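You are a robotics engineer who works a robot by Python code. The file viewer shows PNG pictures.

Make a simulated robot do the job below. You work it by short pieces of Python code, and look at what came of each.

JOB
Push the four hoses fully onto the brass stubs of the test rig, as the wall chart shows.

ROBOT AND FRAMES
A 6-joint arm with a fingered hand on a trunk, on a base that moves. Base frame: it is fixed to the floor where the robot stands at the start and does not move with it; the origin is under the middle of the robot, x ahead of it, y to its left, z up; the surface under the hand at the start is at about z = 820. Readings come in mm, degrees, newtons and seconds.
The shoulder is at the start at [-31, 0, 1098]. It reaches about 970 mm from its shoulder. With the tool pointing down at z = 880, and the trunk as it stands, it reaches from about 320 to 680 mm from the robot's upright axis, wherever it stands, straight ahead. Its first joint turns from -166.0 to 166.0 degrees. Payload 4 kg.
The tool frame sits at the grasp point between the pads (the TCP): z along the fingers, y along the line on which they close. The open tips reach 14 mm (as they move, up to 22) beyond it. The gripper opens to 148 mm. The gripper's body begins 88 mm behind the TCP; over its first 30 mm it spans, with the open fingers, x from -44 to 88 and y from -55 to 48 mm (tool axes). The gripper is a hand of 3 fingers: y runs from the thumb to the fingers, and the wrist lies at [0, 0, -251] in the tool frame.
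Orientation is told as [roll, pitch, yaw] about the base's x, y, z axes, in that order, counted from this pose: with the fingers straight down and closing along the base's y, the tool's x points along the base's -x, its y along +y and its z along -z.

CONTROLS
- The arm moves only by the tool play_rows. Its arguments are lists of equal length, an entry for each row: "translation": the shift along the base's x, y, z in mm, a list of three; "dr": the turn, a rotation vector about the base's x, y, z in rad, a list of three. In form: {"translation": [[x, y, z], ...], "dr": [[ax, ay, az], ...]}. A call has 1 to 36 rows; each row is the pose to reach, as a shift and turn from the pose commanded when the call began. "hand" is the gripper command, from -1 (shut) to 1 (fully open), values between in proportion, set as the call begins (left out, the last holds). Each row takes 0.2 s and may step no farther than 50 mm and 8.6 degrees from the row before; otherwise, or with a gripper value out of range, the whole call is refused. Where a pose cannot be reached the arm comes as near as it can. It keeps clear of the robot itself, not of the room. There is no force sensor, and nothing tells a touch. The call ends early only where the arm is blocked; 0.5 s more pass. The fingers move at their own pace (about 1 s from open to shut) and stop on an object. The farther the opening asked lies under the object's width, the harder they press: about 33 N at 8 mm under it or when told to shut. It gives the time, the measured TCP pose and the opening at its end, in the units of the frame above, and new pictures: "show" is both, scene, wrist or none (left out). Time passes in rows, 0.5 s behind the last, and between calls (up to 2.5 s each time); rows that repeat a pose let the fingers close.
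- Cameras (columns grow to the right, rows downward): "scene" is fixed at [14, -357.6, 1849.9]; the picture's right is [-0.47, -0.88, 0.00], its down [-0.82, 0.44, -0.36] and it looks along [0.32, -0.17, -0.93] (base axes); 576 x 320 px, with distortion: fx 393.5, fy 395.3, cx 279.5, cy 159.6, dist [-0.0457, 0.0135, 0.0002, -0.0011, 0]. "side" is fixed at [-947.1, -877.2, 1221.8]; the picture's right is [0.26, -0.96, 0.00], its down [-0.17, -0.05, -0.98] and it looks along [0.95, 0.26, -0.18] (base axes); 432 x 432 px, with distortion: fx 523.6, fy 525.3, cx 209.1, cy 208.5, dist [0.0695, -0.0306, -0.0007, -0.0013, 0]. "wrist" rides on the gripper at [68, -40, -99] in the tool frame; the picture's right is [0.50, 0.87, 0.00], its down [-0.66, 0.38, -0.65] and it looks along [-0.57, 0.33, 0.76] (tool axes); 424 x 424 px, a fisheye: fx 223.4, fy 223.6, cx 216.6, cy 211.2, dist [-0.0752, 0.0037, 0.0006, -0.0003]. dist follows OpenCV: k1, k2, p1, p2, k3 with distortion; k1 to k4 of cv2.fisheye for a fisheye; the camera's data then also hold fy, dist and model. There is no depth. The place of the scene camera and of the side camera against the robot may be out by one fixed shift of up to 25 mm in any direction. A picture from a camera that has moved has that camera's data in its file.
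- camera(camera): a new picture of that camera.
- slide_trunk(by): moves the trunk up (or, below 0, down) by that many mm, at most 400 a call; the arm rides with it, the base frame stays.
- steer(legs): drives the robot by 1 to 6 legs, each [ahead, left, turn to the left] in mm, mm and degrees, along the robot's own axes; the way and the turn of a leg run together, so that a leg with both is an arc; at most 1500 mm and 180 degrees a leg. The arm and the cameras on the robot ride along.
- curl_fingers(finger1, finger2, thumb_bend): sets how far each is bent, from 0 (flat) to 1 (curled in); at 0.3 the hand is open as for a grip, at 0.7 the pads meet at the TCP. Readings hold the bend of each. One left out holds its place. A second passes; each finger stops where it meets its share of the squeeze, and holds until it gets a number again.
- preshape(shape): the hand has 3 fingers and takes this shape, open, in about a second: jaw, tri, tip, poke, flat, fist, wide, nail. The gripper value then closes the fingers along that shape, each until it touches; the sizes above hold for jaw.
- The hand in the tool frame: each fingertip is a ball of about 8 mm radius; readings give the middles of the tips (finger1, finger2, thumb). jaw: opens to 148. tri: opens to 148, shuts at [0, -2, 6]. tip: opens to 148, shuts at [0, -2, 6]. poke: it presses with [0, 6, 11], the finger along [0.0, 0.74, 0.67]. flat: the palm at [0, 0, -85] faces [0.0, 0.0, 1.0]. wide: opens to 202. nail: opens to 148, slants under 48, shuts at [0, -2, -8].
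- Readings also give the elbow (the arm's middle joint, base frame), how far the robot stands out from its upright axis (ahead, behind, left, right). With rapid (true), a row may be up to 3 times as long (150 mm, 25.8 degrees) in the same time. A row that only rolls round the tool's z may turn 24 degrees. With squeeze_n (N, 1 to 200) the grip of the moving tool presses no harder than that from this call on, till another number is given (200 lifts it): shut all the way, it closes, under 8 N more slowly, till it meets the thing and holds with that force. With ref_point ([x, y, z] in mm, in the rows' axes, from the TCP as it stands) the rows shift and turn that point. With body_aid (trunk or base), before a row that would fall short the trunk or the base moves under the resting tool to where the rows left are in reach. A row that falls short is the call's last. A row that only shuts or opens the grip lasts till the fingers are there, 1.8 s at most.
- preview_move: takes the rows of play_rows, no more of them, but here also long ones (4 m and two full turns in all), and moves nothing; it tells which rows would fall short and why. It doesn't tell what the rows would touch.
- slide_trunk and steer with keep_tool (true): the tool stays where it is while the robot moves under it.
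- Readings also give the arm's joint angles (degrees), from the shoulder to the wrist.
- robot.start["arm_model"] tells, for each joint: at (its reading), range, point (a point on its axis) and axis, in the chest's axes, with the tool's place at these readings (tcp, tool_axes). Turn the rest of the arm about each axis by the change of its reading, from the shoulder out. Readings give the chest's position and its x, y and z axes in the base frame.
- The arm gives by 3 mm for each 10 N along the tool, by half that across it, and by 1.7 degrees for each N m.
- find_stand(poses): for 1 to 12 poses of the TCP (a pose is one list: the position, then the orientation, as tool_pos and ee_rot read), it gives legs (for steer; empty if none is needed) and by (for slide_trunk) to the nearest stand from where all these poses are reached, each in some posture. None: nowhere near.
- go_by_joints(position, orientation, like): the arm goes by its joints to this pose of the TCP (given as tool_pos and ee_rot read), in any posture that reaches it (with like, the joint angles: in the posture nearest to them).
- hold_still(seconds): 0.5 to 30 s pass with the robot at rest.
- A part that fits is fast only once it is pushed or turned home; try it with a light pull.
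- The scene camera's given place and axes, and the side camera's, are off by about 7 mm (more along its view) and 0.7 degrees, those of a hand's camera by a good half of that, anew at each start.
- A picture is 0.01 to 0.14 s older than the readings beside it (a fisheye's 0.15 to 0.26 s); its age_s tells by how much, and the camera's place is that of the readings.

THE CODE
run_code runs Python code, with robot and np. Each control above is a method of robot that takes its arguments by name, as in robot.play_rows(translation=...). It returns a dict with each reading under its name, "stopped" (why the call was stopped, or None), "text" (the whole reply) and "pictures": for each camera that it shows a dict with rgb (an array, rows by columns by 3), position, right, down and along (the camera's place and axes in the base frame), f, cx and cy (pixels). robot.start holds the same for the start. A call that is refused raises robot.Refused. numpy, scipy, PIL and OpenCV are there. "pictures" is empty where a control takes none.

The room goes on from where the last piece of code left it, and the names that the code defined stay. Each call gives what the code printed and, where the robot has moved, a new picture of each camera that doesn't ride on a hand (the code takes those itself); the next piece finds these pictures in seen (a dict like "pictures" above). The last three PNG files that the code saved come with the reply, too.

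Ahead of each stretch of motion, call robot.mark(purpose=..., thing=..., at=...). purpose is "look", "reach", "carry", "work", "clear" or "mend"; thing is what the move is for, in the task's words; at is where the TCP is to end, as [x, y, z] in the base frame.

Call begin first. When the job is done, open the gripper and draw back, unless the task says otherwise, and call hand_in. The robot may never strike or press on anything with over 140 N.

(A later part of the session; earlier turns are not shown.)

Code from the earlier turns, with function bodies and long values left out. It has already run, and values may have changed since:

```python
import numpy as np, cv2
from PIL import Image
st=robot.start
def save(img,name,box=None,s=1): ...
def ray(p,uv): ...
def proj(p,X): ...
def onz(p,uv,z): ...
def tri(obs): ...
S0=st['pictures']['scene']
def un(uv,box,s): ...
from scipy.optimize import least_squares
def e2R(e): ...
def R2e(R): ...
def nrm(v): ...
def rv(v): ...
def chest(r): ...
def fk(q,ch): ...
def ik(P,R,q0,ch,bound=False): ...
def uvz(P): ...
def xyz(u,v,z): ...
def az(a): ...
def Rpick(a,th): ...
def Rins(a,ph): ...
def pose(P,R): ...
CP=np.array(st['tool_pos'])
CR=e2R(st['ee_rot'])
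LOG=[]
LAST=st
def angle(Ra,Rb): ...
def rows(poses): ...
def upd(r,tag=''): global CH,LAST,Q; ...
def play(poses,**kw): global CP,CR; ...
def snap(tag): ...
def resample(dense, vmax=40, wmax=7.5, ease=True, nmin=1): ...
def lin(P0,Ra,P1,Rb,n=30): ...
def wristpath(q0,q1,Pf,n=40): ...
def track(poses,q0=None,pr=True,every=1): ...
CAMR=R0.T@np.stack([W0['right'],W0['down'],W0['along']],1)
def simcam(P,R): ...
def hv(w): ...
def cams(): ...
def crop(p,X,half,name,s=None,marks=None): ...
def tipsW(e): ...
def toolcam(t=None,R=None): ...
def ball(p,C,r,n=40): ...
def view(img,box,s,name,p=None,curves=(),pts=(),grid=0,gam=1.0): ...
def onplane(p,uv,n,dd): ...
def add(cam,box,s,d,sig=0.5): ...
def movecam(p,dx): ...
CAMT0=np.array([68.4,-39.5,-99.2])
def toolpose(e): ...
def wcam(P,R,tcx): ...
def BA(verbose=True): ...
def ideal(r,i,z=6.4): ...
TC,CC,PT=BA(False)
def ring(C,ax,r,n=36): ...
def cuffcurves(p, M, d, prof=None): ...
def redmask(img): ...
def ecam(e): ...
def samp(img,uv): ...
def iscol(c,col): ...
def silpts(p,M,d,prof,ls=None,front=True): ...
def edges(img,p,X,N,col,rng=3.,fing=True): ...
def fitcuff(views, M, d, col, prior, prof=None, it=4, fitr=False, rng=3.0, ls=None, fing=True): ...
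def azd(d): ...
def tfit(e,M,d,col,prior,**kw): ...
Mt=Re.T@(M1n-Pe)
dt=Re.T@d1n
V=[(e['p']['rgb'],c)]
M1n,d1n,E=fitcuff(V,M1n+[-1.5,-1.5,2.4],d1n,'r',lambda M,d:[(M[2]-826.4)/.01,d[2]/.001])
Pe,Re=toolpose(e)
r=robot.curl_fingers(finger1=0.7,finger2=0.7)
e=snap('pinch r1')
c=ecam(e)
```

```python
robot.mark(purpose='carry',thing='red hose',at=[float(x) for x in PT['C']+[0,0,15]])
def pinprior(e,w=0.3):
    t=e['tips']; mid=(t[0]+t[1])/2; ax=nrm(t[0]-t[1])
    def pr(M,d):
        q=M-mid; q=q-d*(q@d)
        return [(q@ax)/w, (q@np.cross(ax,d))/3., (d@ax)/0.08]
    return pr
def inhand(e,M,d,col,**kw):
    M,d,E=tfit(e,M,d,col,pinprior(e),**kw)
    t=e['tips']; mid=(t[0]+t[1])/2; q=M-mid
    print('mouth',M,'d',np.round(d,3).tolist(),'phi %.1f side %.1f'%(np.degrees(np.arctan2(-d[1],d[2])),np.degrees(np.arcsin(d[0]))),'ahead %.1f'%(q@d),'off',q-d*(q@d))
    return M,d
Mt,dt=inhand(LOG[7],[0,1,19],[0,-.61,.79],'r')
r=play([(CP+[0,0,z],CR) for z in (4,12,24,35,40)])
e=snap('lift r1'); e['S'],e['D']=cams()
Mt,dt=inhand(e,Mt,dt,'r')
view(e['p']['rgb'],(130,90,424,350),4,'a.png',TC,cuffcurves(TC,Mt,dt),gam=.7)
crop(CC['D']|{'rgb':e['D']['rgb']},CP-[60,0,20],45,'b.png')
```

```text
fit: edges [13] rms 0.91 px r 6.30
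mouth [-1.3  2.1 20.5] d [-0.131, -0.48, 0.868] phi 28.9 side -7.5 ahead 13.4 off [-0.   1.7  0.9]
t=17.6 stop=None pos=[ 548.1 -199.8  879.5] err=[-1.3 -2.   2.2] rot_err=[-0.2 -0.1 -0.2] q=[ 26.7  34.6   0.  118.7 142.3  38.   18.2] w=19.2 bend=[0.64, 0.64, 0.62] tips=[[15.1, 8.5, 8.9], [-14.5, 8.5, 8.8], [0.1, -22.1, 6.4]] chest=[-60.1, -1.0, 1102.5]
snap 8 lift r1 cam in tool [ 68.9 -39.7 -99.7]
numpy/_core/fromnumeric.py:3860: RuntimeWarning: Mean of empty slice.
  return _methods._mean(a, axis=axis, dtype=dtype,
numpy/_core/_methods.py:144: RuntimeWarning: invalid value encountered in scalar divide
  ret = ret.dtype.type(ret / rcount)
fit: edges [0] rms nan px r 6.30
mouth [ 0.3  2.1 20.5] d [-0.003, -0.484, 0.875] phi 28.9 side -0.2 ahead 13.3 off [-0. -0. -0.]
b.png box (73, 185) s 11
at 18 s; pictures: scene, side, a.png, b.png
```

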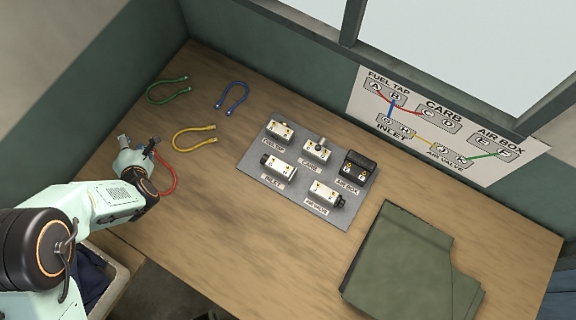

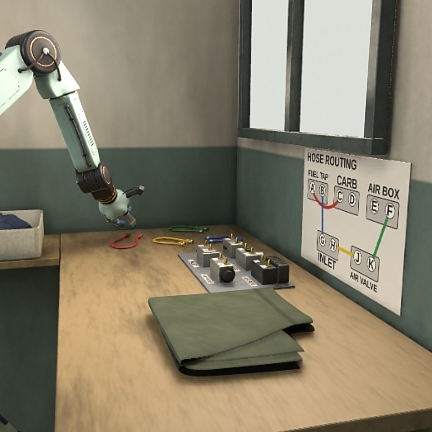

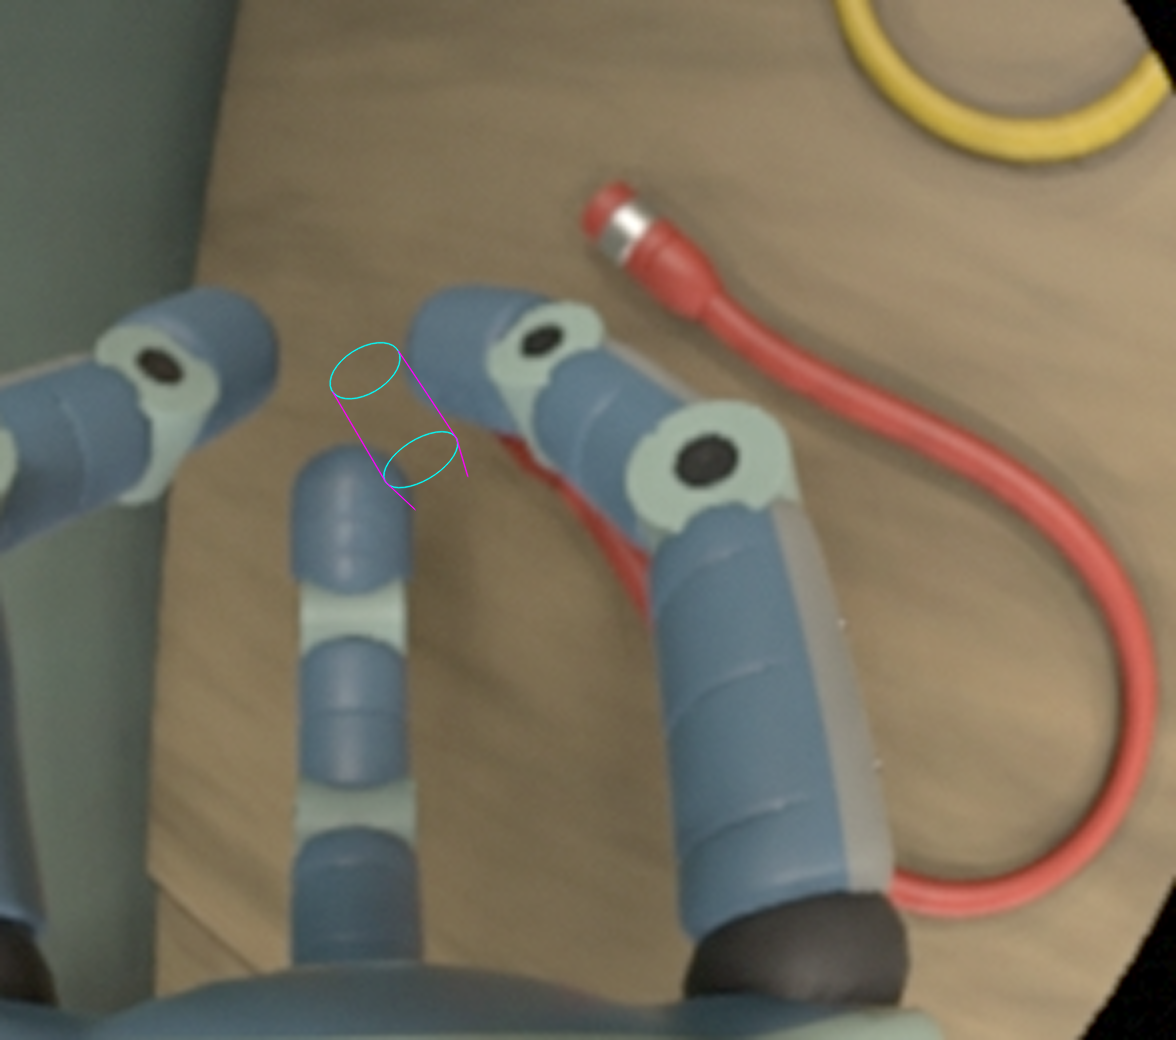

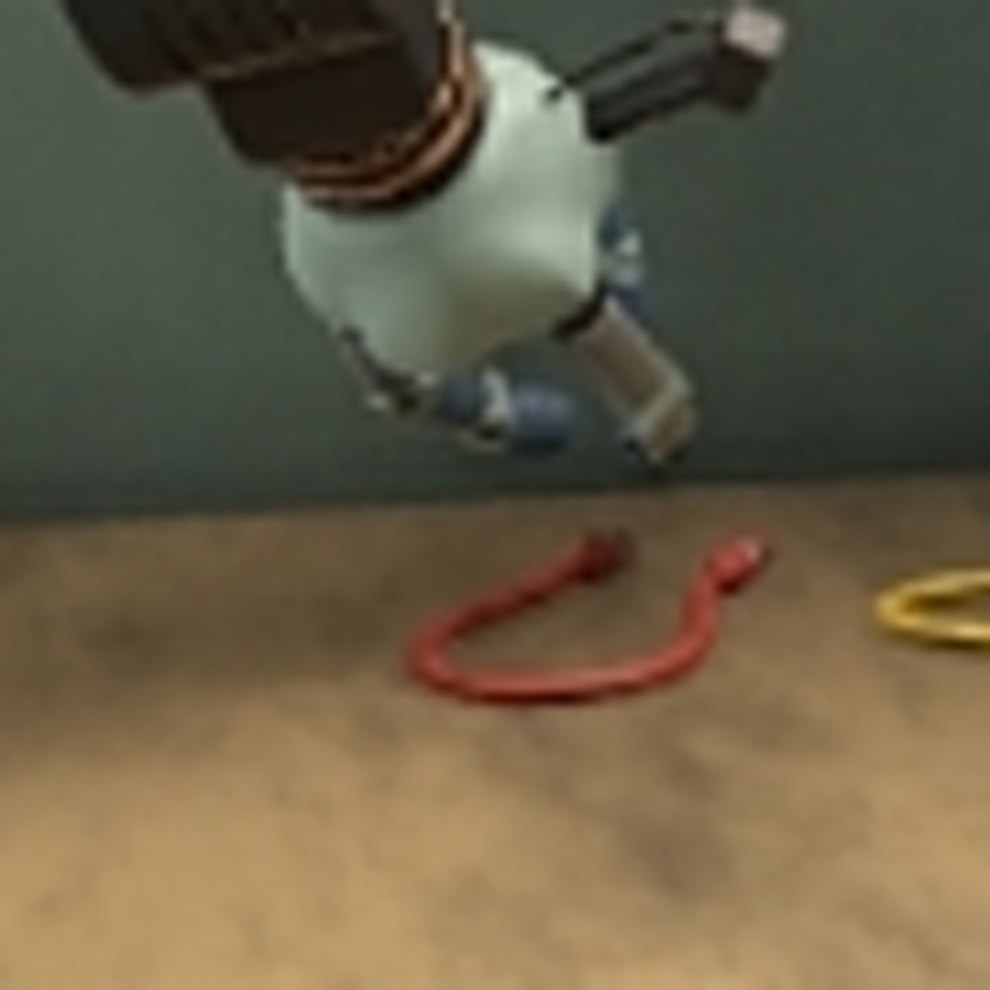

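```python
def centreline(img,p,X,col,rad=4.0):
    # X: guess polyline (N,3). returns pixel centres and half widths (px) found across the hose
    u=proj(p,X); T=np.gradient(u,axis=0); n=np.c_[-T[:,1],T[:,0]]; n/=np.linalg.norm(n,axis=1,keepdims=True)
    out=[]
    for i in range(len(X)):
        dist=np.linalg.norm(X[i]-p['position']); w=rad*p['f']/dist
        t=np.arange(-2.2*w-3,2.2*w+3.01,.2); q=u[i]+n[i]*t[:,None]
        if q.min()<2 or q[:,0].max()>img.shape[1]-3 or q[:,1].max()>img.shape[0]-3: continue
        pr=samp(img,q); r,g,b=pr.T
        if (pr.sum(1)<40).any() or (col!='b' and iscol(pr,'f').any()): continue
        s={'r':r-1.3*g,'y':g-1.45*b,'g':g-0.85*r,'b':b-0.6*r}[col]
        bg=(s[:4].mean()+s[-4:].mean())/2; a=s-bg
        if a.max()<12 or abs(s[:4].mean()-s[-4:].mean())>.35*a.max(): continue
        k=np.where(a>.35*a.max())[0]
        if k[0]<2 or k[-1]>len(t)-3: continue
        lo=np.interp(.35*a.max(),a[k[0]-1:k[0]+1],t[k[0]-1:k[0]+1]); hi=np.interp(-.35*a.max(),-a[k[-1]:k[-1]+2],t[k[-1]:k[-1]+2])
        out.append((i,u[i]+n[i]*(lo+hi)/2,(hi-lo)/2/p['f']*dist))
    return out
from scipy.interpolate import splprep, splev
def spl(X,n=80,s=0):
    tck,_=splprep(np.array(X).T,s=s); return np.array(splev(np.linspace(0,1,n),tck)).T
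guess={'r':[(80,762),(100,840),(120,930),(165,1000),(250,1035),(335,1000),(365,920),(335,840),(260,780),(195,710)],
       'y':[(605,505),(540,512),(460,515),(385,545),(347,610),(365,668),(430,688),(510,665),(570,632),(618,612)],
       'g':[(392,115),(330,127),(250,135),(175,165),(137,230),(160,290),(225,305),(300,285),(365,243),(418,212)],
       'b':[(727,285),(752,235),(785,180),(830,146),(880,140),(925,170),(938,220),(910,270),(865,305),(825,340)]}
HOSE={}
for col,g in guess.items():
    X=spl(onz(CC['S'],[un(v,(130,65),8) for v in g],824),70)
    for it in range(2):
        o=centreline(S0['rgb'],CC['S'],X,col); X=spl(onz(CC['S'],[q for i,q,w in o],824),70,s=len(o)*.08)
    HOSE[col]=X; print(col,len(o),'len',np.linalg.norm(np.diff(X,axis=0),axis=1).sum())
from scipy.spatial import cKDTree
def register(e,cols,sel=None):
    c0=ecam(e); x=np.zeros(6); img=e['p']['rgb']
    for it in range(3):
        c=movecam(c0,x); U=[];ws=[]
        for col in cols:
            X=HOSE[col] if (sel is None or col!='r') else HOSE[col][sel]
            o=centreline(img,c,X,col); 
            if o: U.append((col,np.array([q for i,q,w in o]))); ws+=[w for i,q,w in o]
        D={col:spl(HOSE[col],600) for col in cols}; TR={col:cKDTree(D[col]) for col in cols}
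        def f(x):
            c=movecam(c0,x); r=[]
            for col,u in U:
                X=onz(c,u,824); _,j=TR[col].query(X); T=np.gradient(D[col],axis=0)[j]; T/=np.linalg.norm(T,axis=1,keepdims=True)
                r+=list(np.cross(T,X-D[col][j])[:,2]/.8)
            return np.r_[r,x[:3]/6,x[3:5]/.12,x[5]/.4]
        s=least_squares(f,x,loss='soft_l1'); x=s.x
    print(e['tag'],[len(u) for c,u in U],'shift',np.round(x,2).tolist(),'rms',np.sqrt(np.mean(s.fun[:-6]**2))*.8,'hose r',np.median(ws))
    return x
for i in (0,1,2,3,8,6): register(LOG[i],'ryg' if i>1 else 'rygb',slice(0,50) if i>3 else None)
```

```text
r 70 len 283.711977736243
y 70 len 222.74378735233586
g 62 len 246.62293006042924
b 70 len 194.58634717676838
start [70, 67, 29, 3] shift [3.94, -0.03, -0.52, 0.29, 0.07, 0.03] rms 0.4918959038336123 hose r 7.404157390603687
way1 [70, 70, 53, 70] shift [0.92, 5.22, -0.45, -0.47, 0.11, -0.03] rms 0.5287016430320208 hose r 5.9677186972775225
hover r1 [36, 53, 53] shift [-0.17, -2.42, 6.13, -0.77, 0.64, 1.1] rms 0.31738345439356536 hose r 3.891775391957151
over r1 [33, 34, 36] shift [1.11, -0.84, 4.3, -0.05, 0.41, -0.28] rms 0.424895390702339 hose r 3.728984307578635
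lift r1 [16, 38, 45] shift [1.16, -1.05, -0.45, -0.03, 0.37, -0.3] rms 0.3010071352056234 hose r 3.741262121593137
reopen r1 [17, 31, 27] shift [0.47, -2.08, 1.3, -0.05, 0.34, -0.07] rms 0.34859953558216483 hose r 3.659057256933721
at 18 s; pictures: none, as the robot has not moved
```

```python
print(toolpose(LOG[8])[0]-CP)
r=robot.preview_move(translation=[[0,0,0]],dr=[[0,0,0]]); print(r)
def cmdpose():
    acc=[]
    for s in np.arange(0,1,.2):
        r=robot.preview_move(translation=[[s,s,s]],dr=[[0,0,0]])
        k=[k for k in r if k.startswith('fingertips')][0]
        acc.append(np.array(r[k])-s)
    return np.mean(acc,0)
tw=cmdpose(); print(tw-(CP+np.array(LAST['fingertips'])@CR.T))
```

```text
[-1.2 -2.4  2.2]
{'stopped': None, 'text': 'every row is in reach\nfingertips at the last pose, as now bent (base frame): [[551.0, -213.0, 867.0], [552.0, -183.0, 867.0], [568.0, -198.0, 892.0]]', 'every row is in reach': '', 'fingertips at the last pose, as now bent (base frame)': [[551.0, -213.0, 867.0], [552.0, -183.0, 867.0], [568.0, -198.0, 892.0]], 'pictures': {}}
[[ 0.3 -0.1  1.6]
 [ 0.4  0.3  1.6]
 [-0.5 -0.2  1.4]]
at 18 s; pictures: scene, side
```

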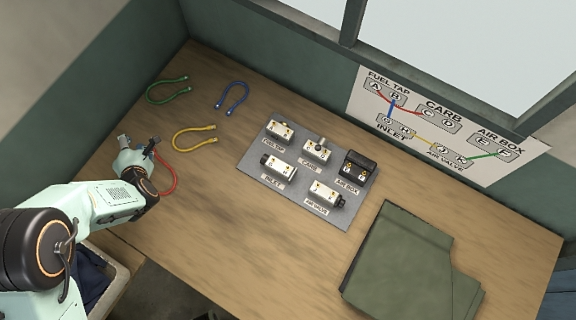

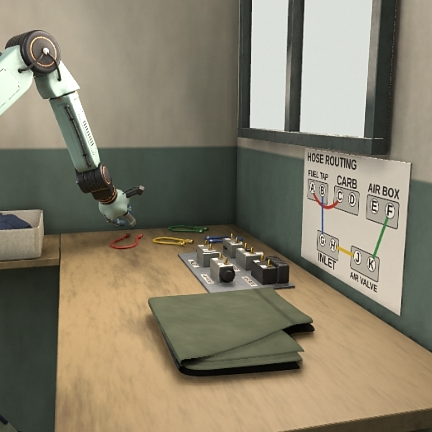

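```python
t0=np.array(st['fingertips'])
print(np.array([[346,-257,1134],[295,-376,1076],[246,-250,1033]])-(LOG[1]['CP']+t0@LOG[1]['CR'].T))
print(np.array([[508,-268,868],[514,-126,868],[590,-200,962]])-(LOG[2]['CP']+t0@LOG[2]['CR'].T))
for e in LOG:
    p=e['p']; Rc=np.stack([p['right'],p['down'],p['along']],1)
    print(e['tag'],'meas',e['MP']-e['CP'],'fk',fk(e['q'],e['ch'])[0]-e['CP'],'cam',p['position']-Rc@CAMR.T@CAMT0-e['CP'],'elbow',e['ch'][0])
print(LAST['text'])
```

```text
[[-0.8 -1.2  1.3]
 [-0.7  0.   1.1]
 [-0.6  0.2  1.3]]
[[-0.6  0.1  1.3]
 [-0.5 -0.6  1.7]
 [-0.6 -0.7  1.5]]
start meas [0. 0. 0.] fk [ 0.7 -1.2  0.9] cam [-1.5 -1.3  0.7] elbow [ -60.1   -1.  1102.5]
way1 meas [ 0.4 -2.7  2.5] fk [ 0.6 -2.9  2.6] cam [ 0.7 -1.2  2.9] elbow [ -60.1   -1.  1102.5]
hover r1 meas [ 1.3 -0.8  0.1] fk [ 1.1 -1.6 -0.3] cam [ 1.  -0.5  0.5] elbow [ -60.    -1.  1102.5]
over r1 meas [-0.9  0.9  1. ] fk [-1.1 -0.4 -0.9] cam [-2.2  1.1  0.5] elbow [ -60.    -1.1 1102.5]
down r1 meas [-0.1 -1.5  1.8] fk [-0.  -1.9  2.2] cam [-0.3 -0.3  2.7] elbow [ -60.5   -0.9 1102.5]
shut r1 meas [-0.  -1.6  0.9] fk [-0.4 -1.7  0.6] cam [-0.3 -0.3  1.9] elbow [ -60.4   -0.9 1102.4]
reopen r1 meas [ 0.4 -1.4  1.8] fk [ 1.1 -2.   2.7] cam [ 0.1 -0.1  2.8] elbow [ -60.4   -0.8 1102.5]
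pinch r1 meas [-1.  -1.1  2.3] fk [-0.4 -1.7  0.7] cam [-0.8 -0.   2.1] elbow [ -60.4   -0.9 1102.5]
lift r1 meas [-1.3 -2.   2.2] fk [-0.5 -2.5  2. ] cam [-1.8 -2.6  2.4] elbow [ -60.1   -1.  1102.5]
time: 17.6
tool_pos: [548.1, -199.8, 879.5]
ee_rot: [-52.1, 0.2, 88.8]
gripper_width: 19.2
shape: fingers
bend: [0.64, 0.64, 0.62]
fingertips: [[15.1, 8.5, 8.9], [-14.5, 8.5, 8.8], [0.1, -22.1, 6.4]]
joint angles: [26.7, 34.6, 0.0, 118.7, 142.3, 38.0, 18.2]
elbow: [229.7, -111.6, 1345.2]
joints allow a turn about the tool's z of: [150.0, -190.0]
trunk travel left (down, up): [-250.0, 67.0]
robot x, y, heading: [-0.4, 1.0, 0.2]
stands out: [577.0, 293.0, 356.0, 292.0]
chest position: [-60.1, -1.0, 1102.5]
chest axes: [[0.988, 0.0, -0.1541], [0.0, 1.0, 0.0], [0.1541, 0.0, 0.988]]
at 18 s; pictures: none, as the robot has not moved
```

```python
CP=CP+np.array([-0.3,-0.1,1.4])
robot.mark(purpose='mend',thing='red hose',at=[548,-198.5,841])
T=np.array([CP[0]-0.8,CP[1]+0.6,841.3])
r=play([(T+[0,0,z],CR) for z in (32,18,7,2,0)],hand=hv(28),squeeze_n=30)
e=snap('down2 r1'); c=ecam(e); print(toolpose(e)[0])
V=[(e['p']['rgb'],c)]
M1n,d1n,E=fitcuff(V,M1n,d1n,'r',lambda M,d:[(M[2]-826.4)/.01,d[2]/.001]); print(M1n,azd(d1n))
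Pe,Re=toolpose(e); print('tool',Re.T@(M1n-Pe),Re.T@d1n*10)
view(e['p']['rgb'],(160,110,320,250),8,'a.png',c,cuffcurves(c,M1n,d1n),gam=.7)
```

```text
t=19.0 stop=None pos=[ 546.7 -196.9  840.6] err=[-1.6  0.4 -0.7] rot_err=[-0.2 -0.1 -0.2] q=[ 26.2  40.1   0.  117.5 146.1  41.4  14. ] w=29.5 bend=[0.62, 0.63, 0.62] tips=[[18.9, 10.9, 6.4], [-18.7, 10.8, 5.7], [0.1, -22.1, 6.4]] chest=[-60.1, -1.0, 1102.5]
snap 9 down2 r1 cam in tool [ 69.5 -40.6 -98.7]
[ 547.6 -198.   840.9]
fit: edges [25] rms 0.34 px r 6.30
[ 561.9 -200.   826.4] 0.368302161916377
tool [ 1.6  2.7 20.2] [-0.3 -6.1  7.9]
at 19 s; pictures: scene, side, a.png
```

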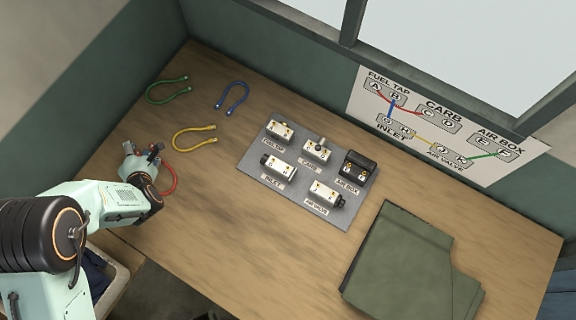

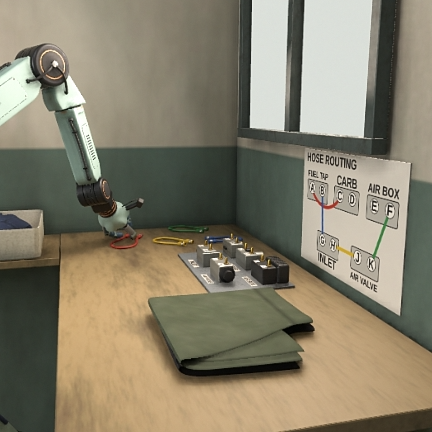

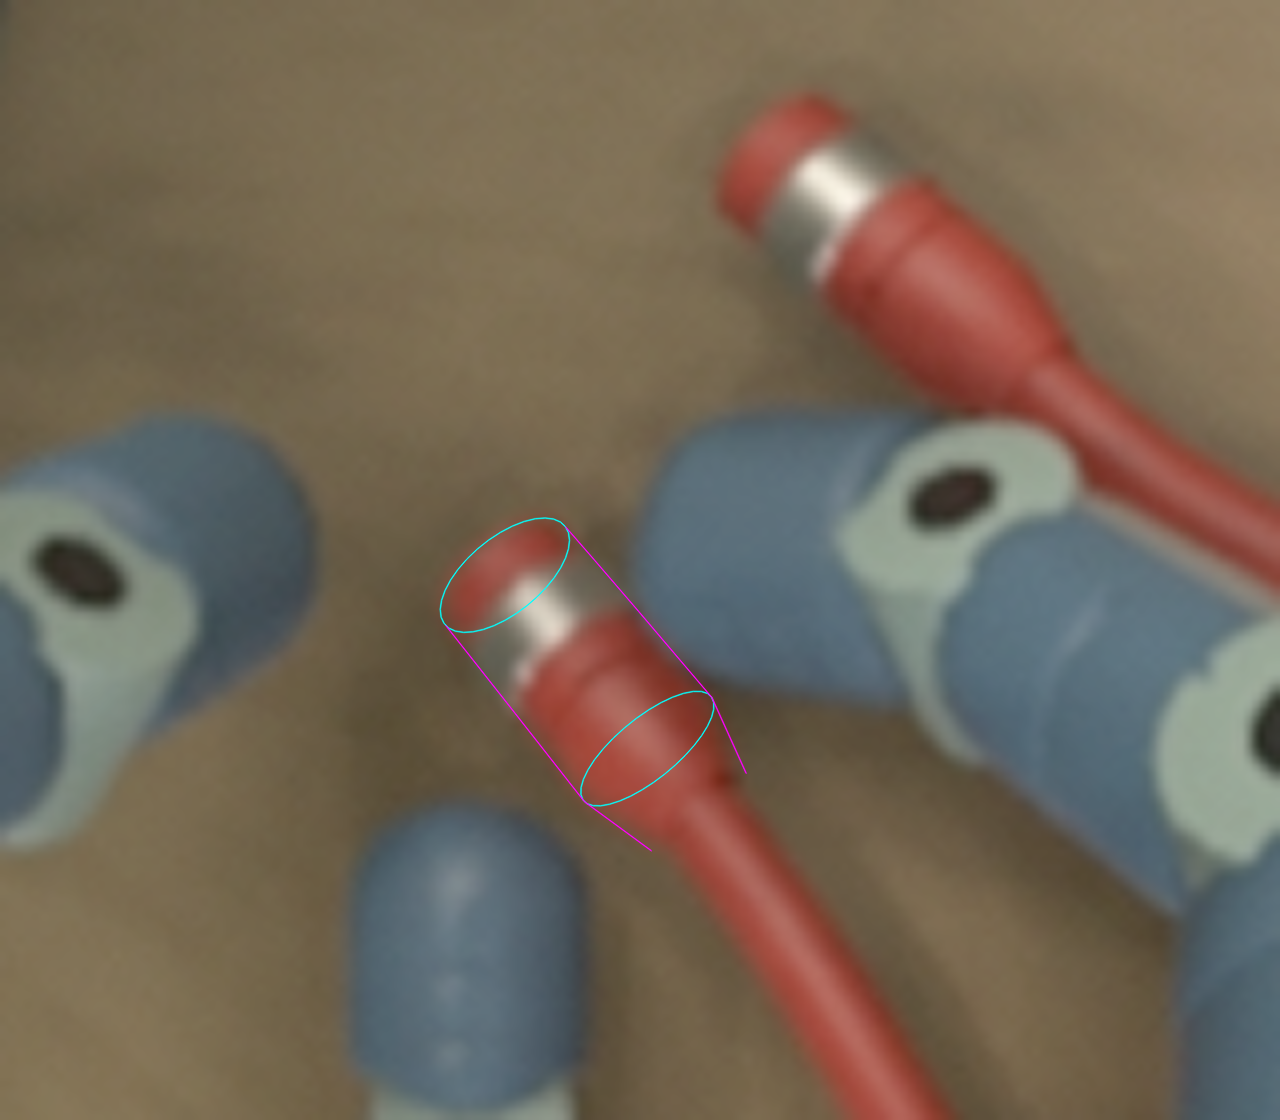

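```python
r=robot.curl_fingers(finger1=0.7,finger2=0.7); upd(r)
e=snap('pinch2 r1'); c=ecam(e); print(toolpose(e)[0])
Mt,dt=inhand(e,[0,1,19],[0,-.61,.79],'r')
view(e['p']['rgb'],(160,110,320,250),8,'a.png',gam=.7)
```

```text
t=20.3 stop=None pos=[ 546.6 -196.9  840.6] err=[-1.7  0.4 -0.7] rot_err=[-0.2 -0.1 -0.2] q=[ 26.2  40.    0.  117.6 146.1  41.3  14. ] w=10.7 bend=[0.69, 0.68, 0.62] tips=[[8.4, 1.8, 6.7], [-9.7, 2.8, 6.5], [0.1, -22.1, 6.4]] chest=[-60.1, -1.0, 1102.5]
snap 10 pinch2 r1 cam in tool [ 69.7 -40.6 -98.8]
[ 547.3 -198.   841. ]
fit: edges [5] rms 0.21 px r 6.30
mouth [-0.9  1.7 21.8] d [-0.021, -0.053, 0.998] phi 3.0 side -1.2 ahead 15.2 off [0.  0.2 0. ]
at 20 s; pictures: scene, side, a.png
```

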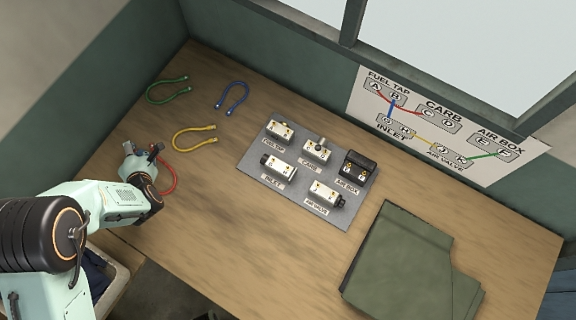

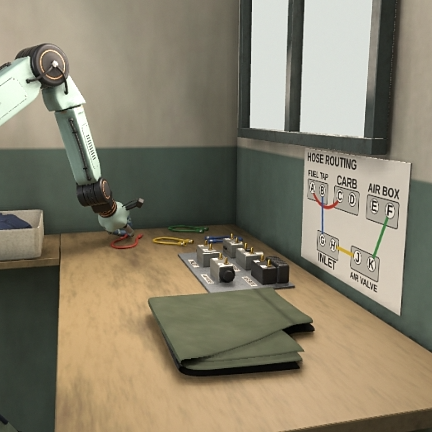

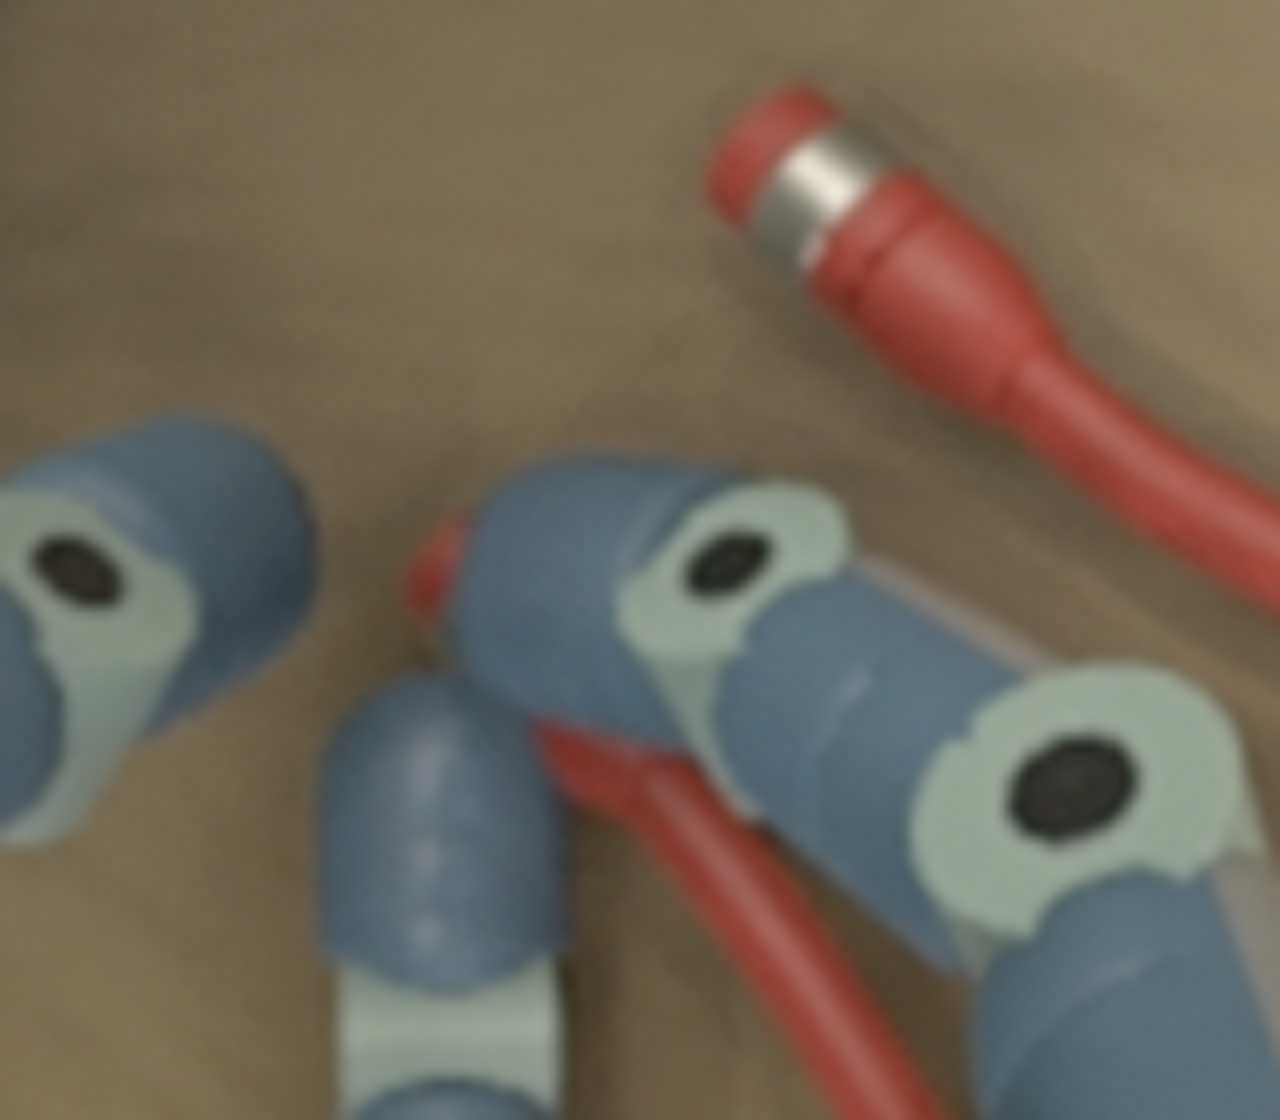

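```python
LOG[10]['S'],LOG[10]['D']=cams()
ims=[]
def tipsE(e): P,R=toolpose(e); return P+e['tips']@R.T
for i,box in ((2,(104,205,148,252)),(8,(104,205,148,252)),(10,(104,205,148,252))):
    e=LOG[i]; H=HOSE['r'].copy(); H[:,2]=821.5
    a=view(e['D']['rgb'],box,12,None,CC['D'],[ball(CC['D'],t,9) for t in tipsE(e)[:2]]+[(H,1)],gam=.7)
    b=view(e['D']['rgb'],box,12,None,gam=.7)
    ims.append(np.vstack([a,b]))
Image.fromarray(np.hstack(ims)).save('a.png')
```

```text
at 20 s; pictures: a.png
```

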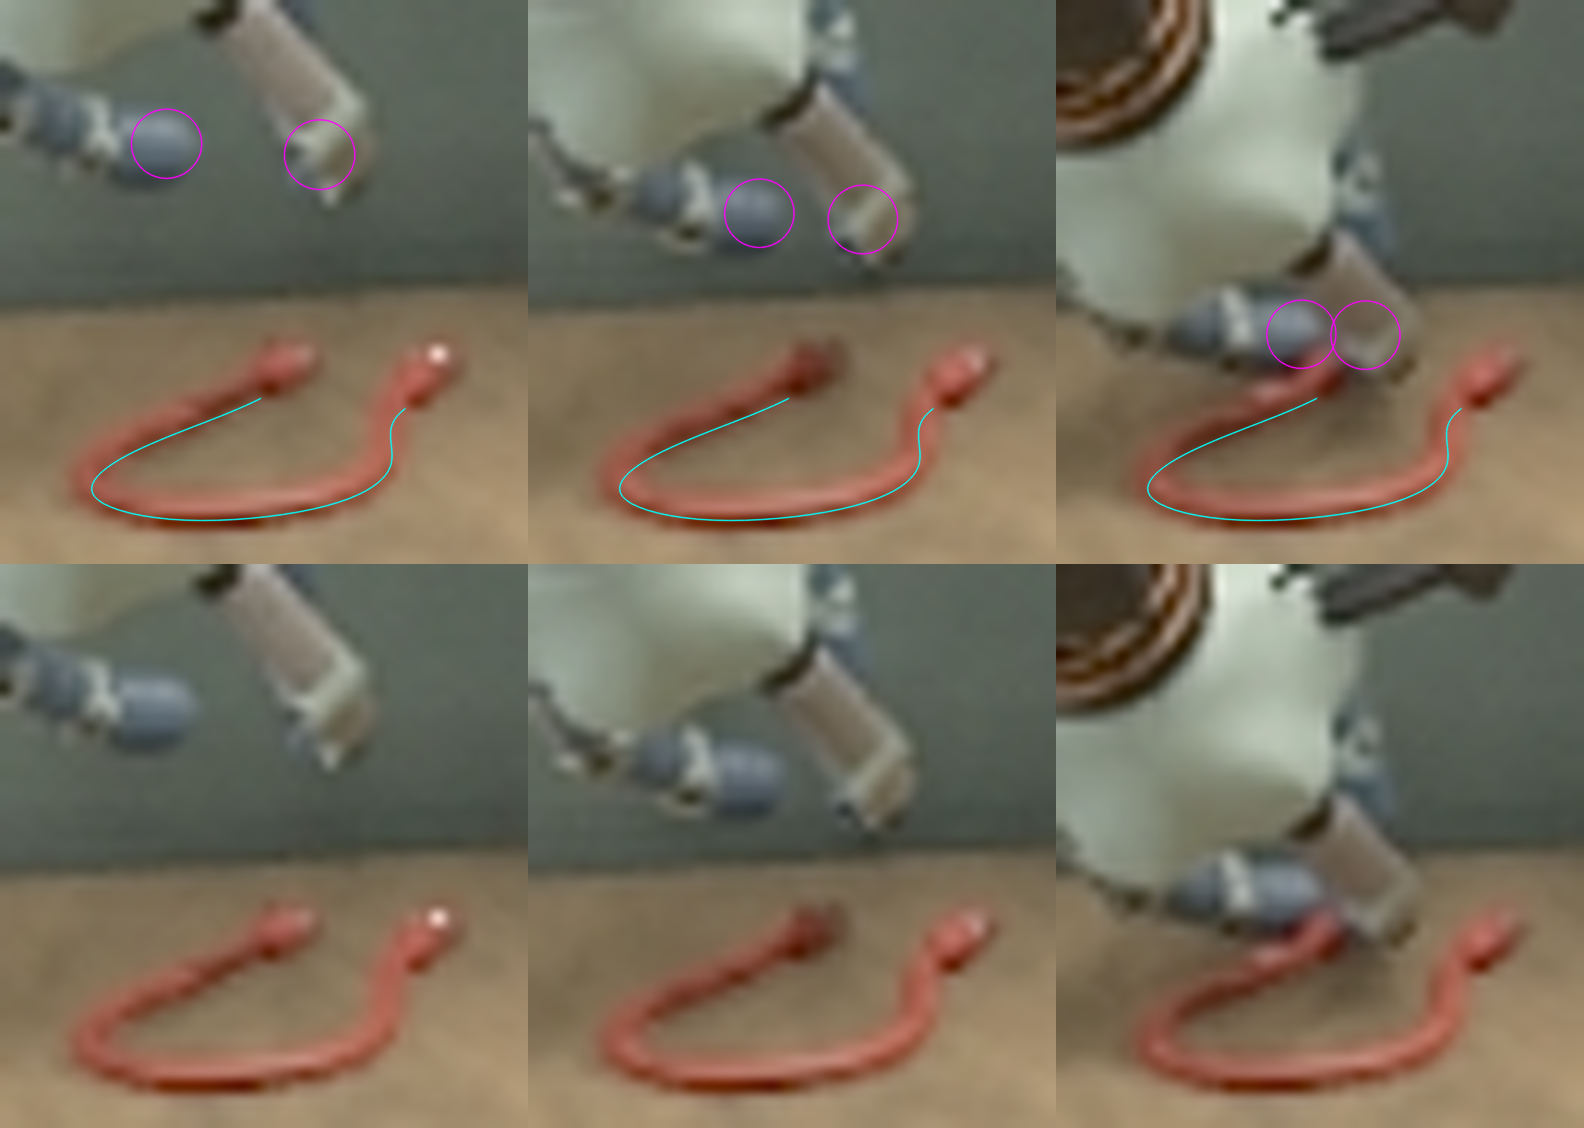

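```python
r=play([(CP,CR)],hand=hv(26),squeeze_n=7)
e=snap('reopen2 r1'); c=ecam(e)
M1n,d1n,E=fitcuff([(e['p']['rgb'],c)],M1n+[1.5,2,0.4],d1n,'r',lambda M,d:[(M[2]-826.8)/.01,d[2]/.001]); print(M1n,azd(d1n))
Pe,Re=toolpose(e); print('tool',Re.T@(M1n-Pe),Re.T@d1n*10)
a=view(e['p']['rgb'],(180,150,280,240),8,None,c,cuffcurves(c,M1n,d1n),gam=.7)
r=robot.curl_fingers(finger1=0.662,finger2=0.662); upd(r)
e=snap('pinch3 r1')
b=view(e['p']['rgb'],(180,150,280,240),8,None,c,cuffcurves(c,M1n,d1n),gam=.7)
Image.fromarray(np.hstack([a,b])).save('a.png')
```

```text
t=21.5 stop=None pos=[ 546.6 -196.9  840.5] err=[-1.7  0.4 -0.8] rot_err=[-0.2 -0.1 -0.2] q=[ 26.2  40.1   0.  117.6 146.1  41.4  14. ] w=27.7 bend=[0.63, 0.63, 0.63] tips=[[19.2, 10.4, 6.5], [-19.1, 9.7, 5.9], [-0.5, -21.0, 6.0]] chest=[-60.1, -1.0, 1102.5]
snap 11 reopen2 r1 cam in tool [ 69.6 -40.7 -98.8]
fit: edges [28] rms 0.22 px r 6.30
[ 564.9 -197.8  826.8] 2.4601349125003793
tool [-0.6  0.1 22.4] [-0.6 -6.1  7.9]
t=22.6 stop=None pos=[ 546.6 -196.9  840.5] err=[-1.7  0.4 -0.8] rot_err=[-0.2 -0.1 -0.2] q=[ 26.2  40.1   0.  117.6 146.1  41.4  14. ] w=16.7 bend=[0.66, 0.66, 0.63] tips=[[14.2, 7.8, 6.3], [-14.4, 7.1, 5.8], [-0.5, -21.0, 6.0]] chest=[-60.1, -1.0, 1102.5]
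snap 12 pinch3 r1 cam in tool [ 69.6 -40.7 -98.8]
at 23 s; pictures: scene, side, a.png
```

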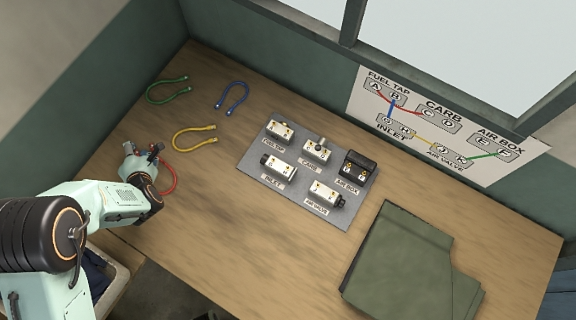

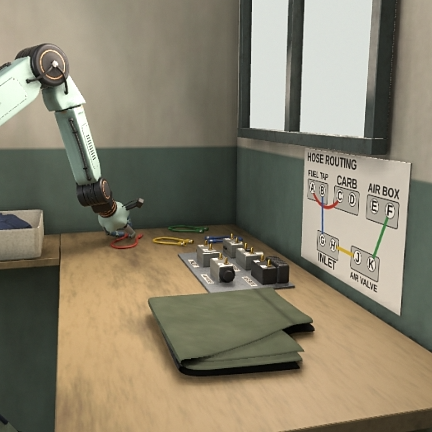

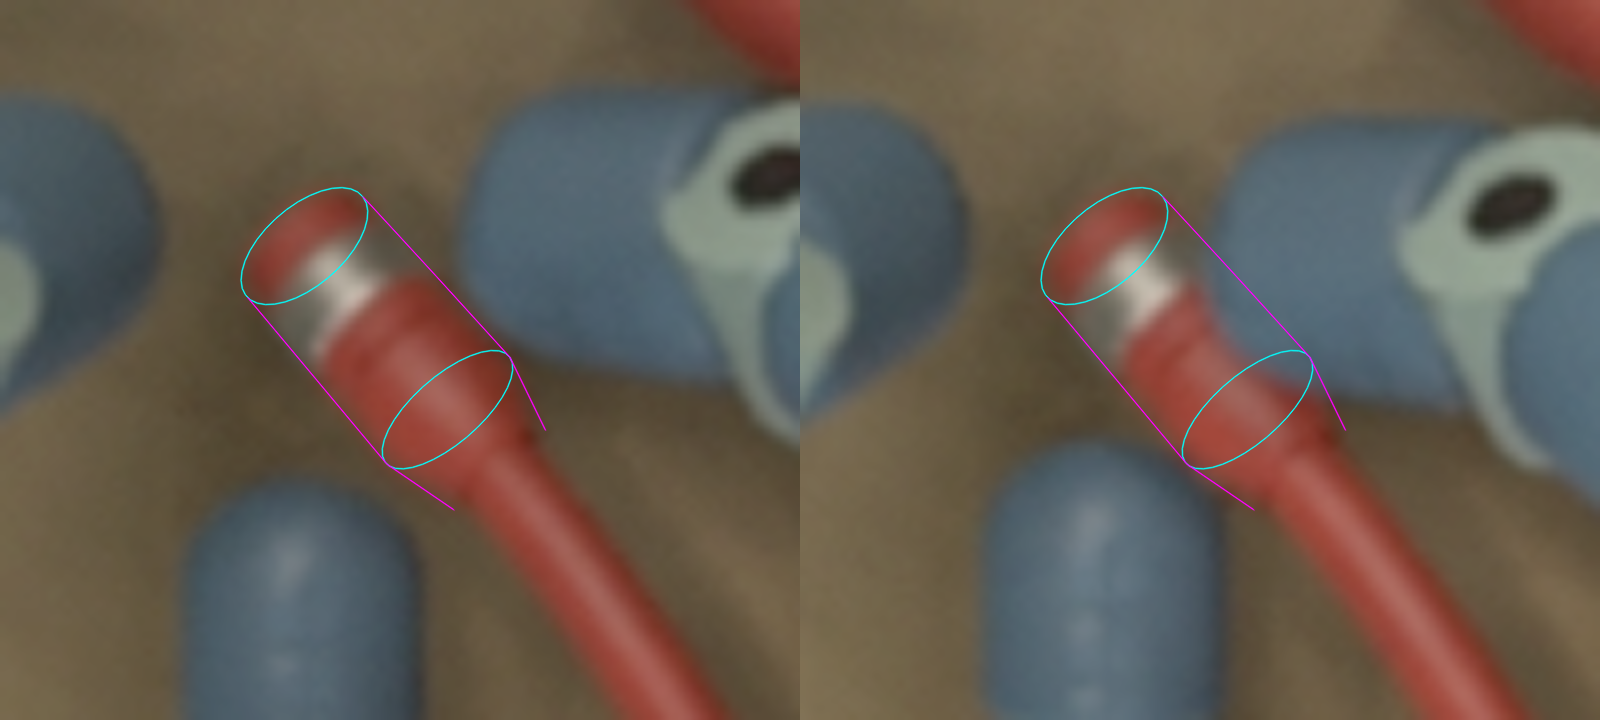

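```python
r=play([(CP+[2.5,0,-1.5],CR),(CP+[2.5,0,-3.0],CR)])
e=snap('lower r1'); print(toolpose(e)[0])
a=view(e['p']['rgb'],(180,150,280,240),8,None,gam=.7)
r=robot.curl_fingers(finger1=0.69,finger2=0.69); upd(r)
e=snap('pinch4 r1')
b=view(e['p']['rgb'],(180,150,280,240),8,None,gam=.7)
Image.fromarray(np.hstack([a,b])).save('a.png')
```

```text
t=23.3 stop=None pos=[ 550.1 -197.2  837.5] err=[-0.7  0.1 -0.8] rot_err=[-0.2 -0.1 -0.2] q=[ 26.   40.7   0.  116.8 146.3  41.2  14. ] w=16.1 bend=[0.66, 0.66, 0.63] tips=[[12.7, 7.0, 5.8], [-13.9, 6.3, 5.9], [-0.5, -21.0, 6.0]] chest=[-60.2, -1.0, 1102.5]
snap 13 lower r1 cam in tool [ 69.2 -40.7 -99.5]
[ 550.8 -198.2  838. ]
t=24.3 stop=None pos=[ 549.6 -197.3  838.5] err=[-1.2 -0.   0.2] rot_err=[-0.2 -0.1 -0.2] q=[ 26.   40.6   0.  116.9 146.2  41.3  14. ] w=15.6 bend=[0.66, 0.66, 0.63] tips=[[12.3, 6.6, 7.7], [-12.3, 6.8, 6.8], [-0.5, -21.0, 6.0]] chest=[-60.4, -0.9, 1102.5]
snap 14 pinch4 r1 cam in tool [ 69.6 -39.1 -99.1]
at 24 s; pictures: scene, side, a.png
```

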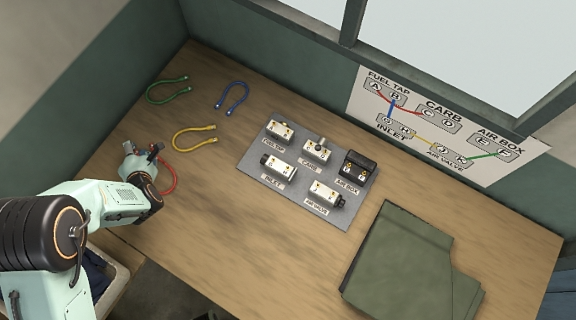

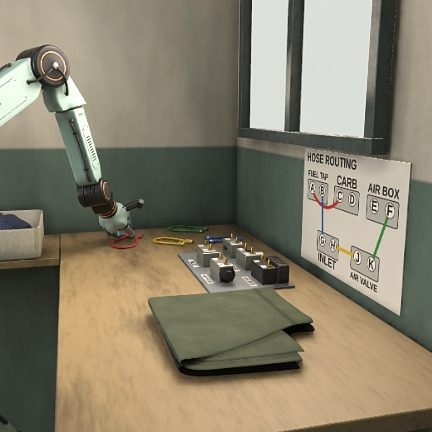

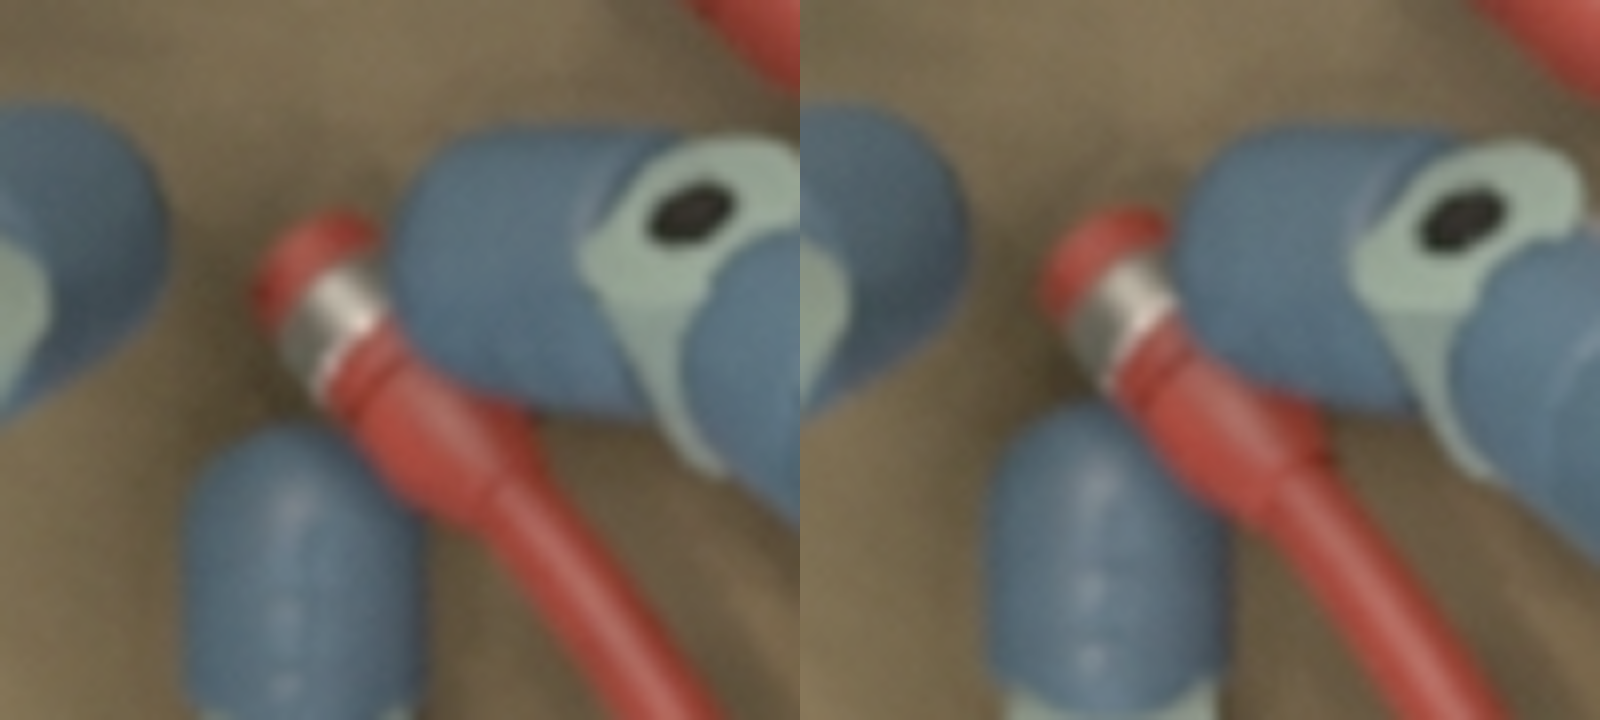

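```python
robot.mark(purpose='carry',thing='red hose',at=[float(x) for x in PT['C']+[0,0,15]])
r=play([(CP+[0,0,z],CR) for z in (3,9,16,20)])
e=snap('lift2 r1'); e['S'],e['D']=cams()
view(e['p']['rgb'],(130,90,424,350),4,'a.png',gam=.7)
view(e['D']['rgb'],(100,200,160,255),14,'b.png',gam=.7);
```

```text
t=25.4 stop=None pos=[ 549.9 -198.2  859.1] err=[-0.9 -0.9  0.8] rot_err=[-0.2 -0.1 -0.2] q=[ 26.3  37.8   0.  117.9 144.6  39.7  15.8] w=16.0 bend=[0.66, 0.66, 0.63] tips=[[12.3, 6.6, 7.7], [-11.4, 8.4, 7.9], [-0.5, -21.0, 6.0]] chest=[-60.2, -1.0, 1102.5]
snap 15 lift2 r1 cam in tool [ 68.6 -37.7 -99.7]
at 26 s; pictures: scene, side, a.png, b.png
```

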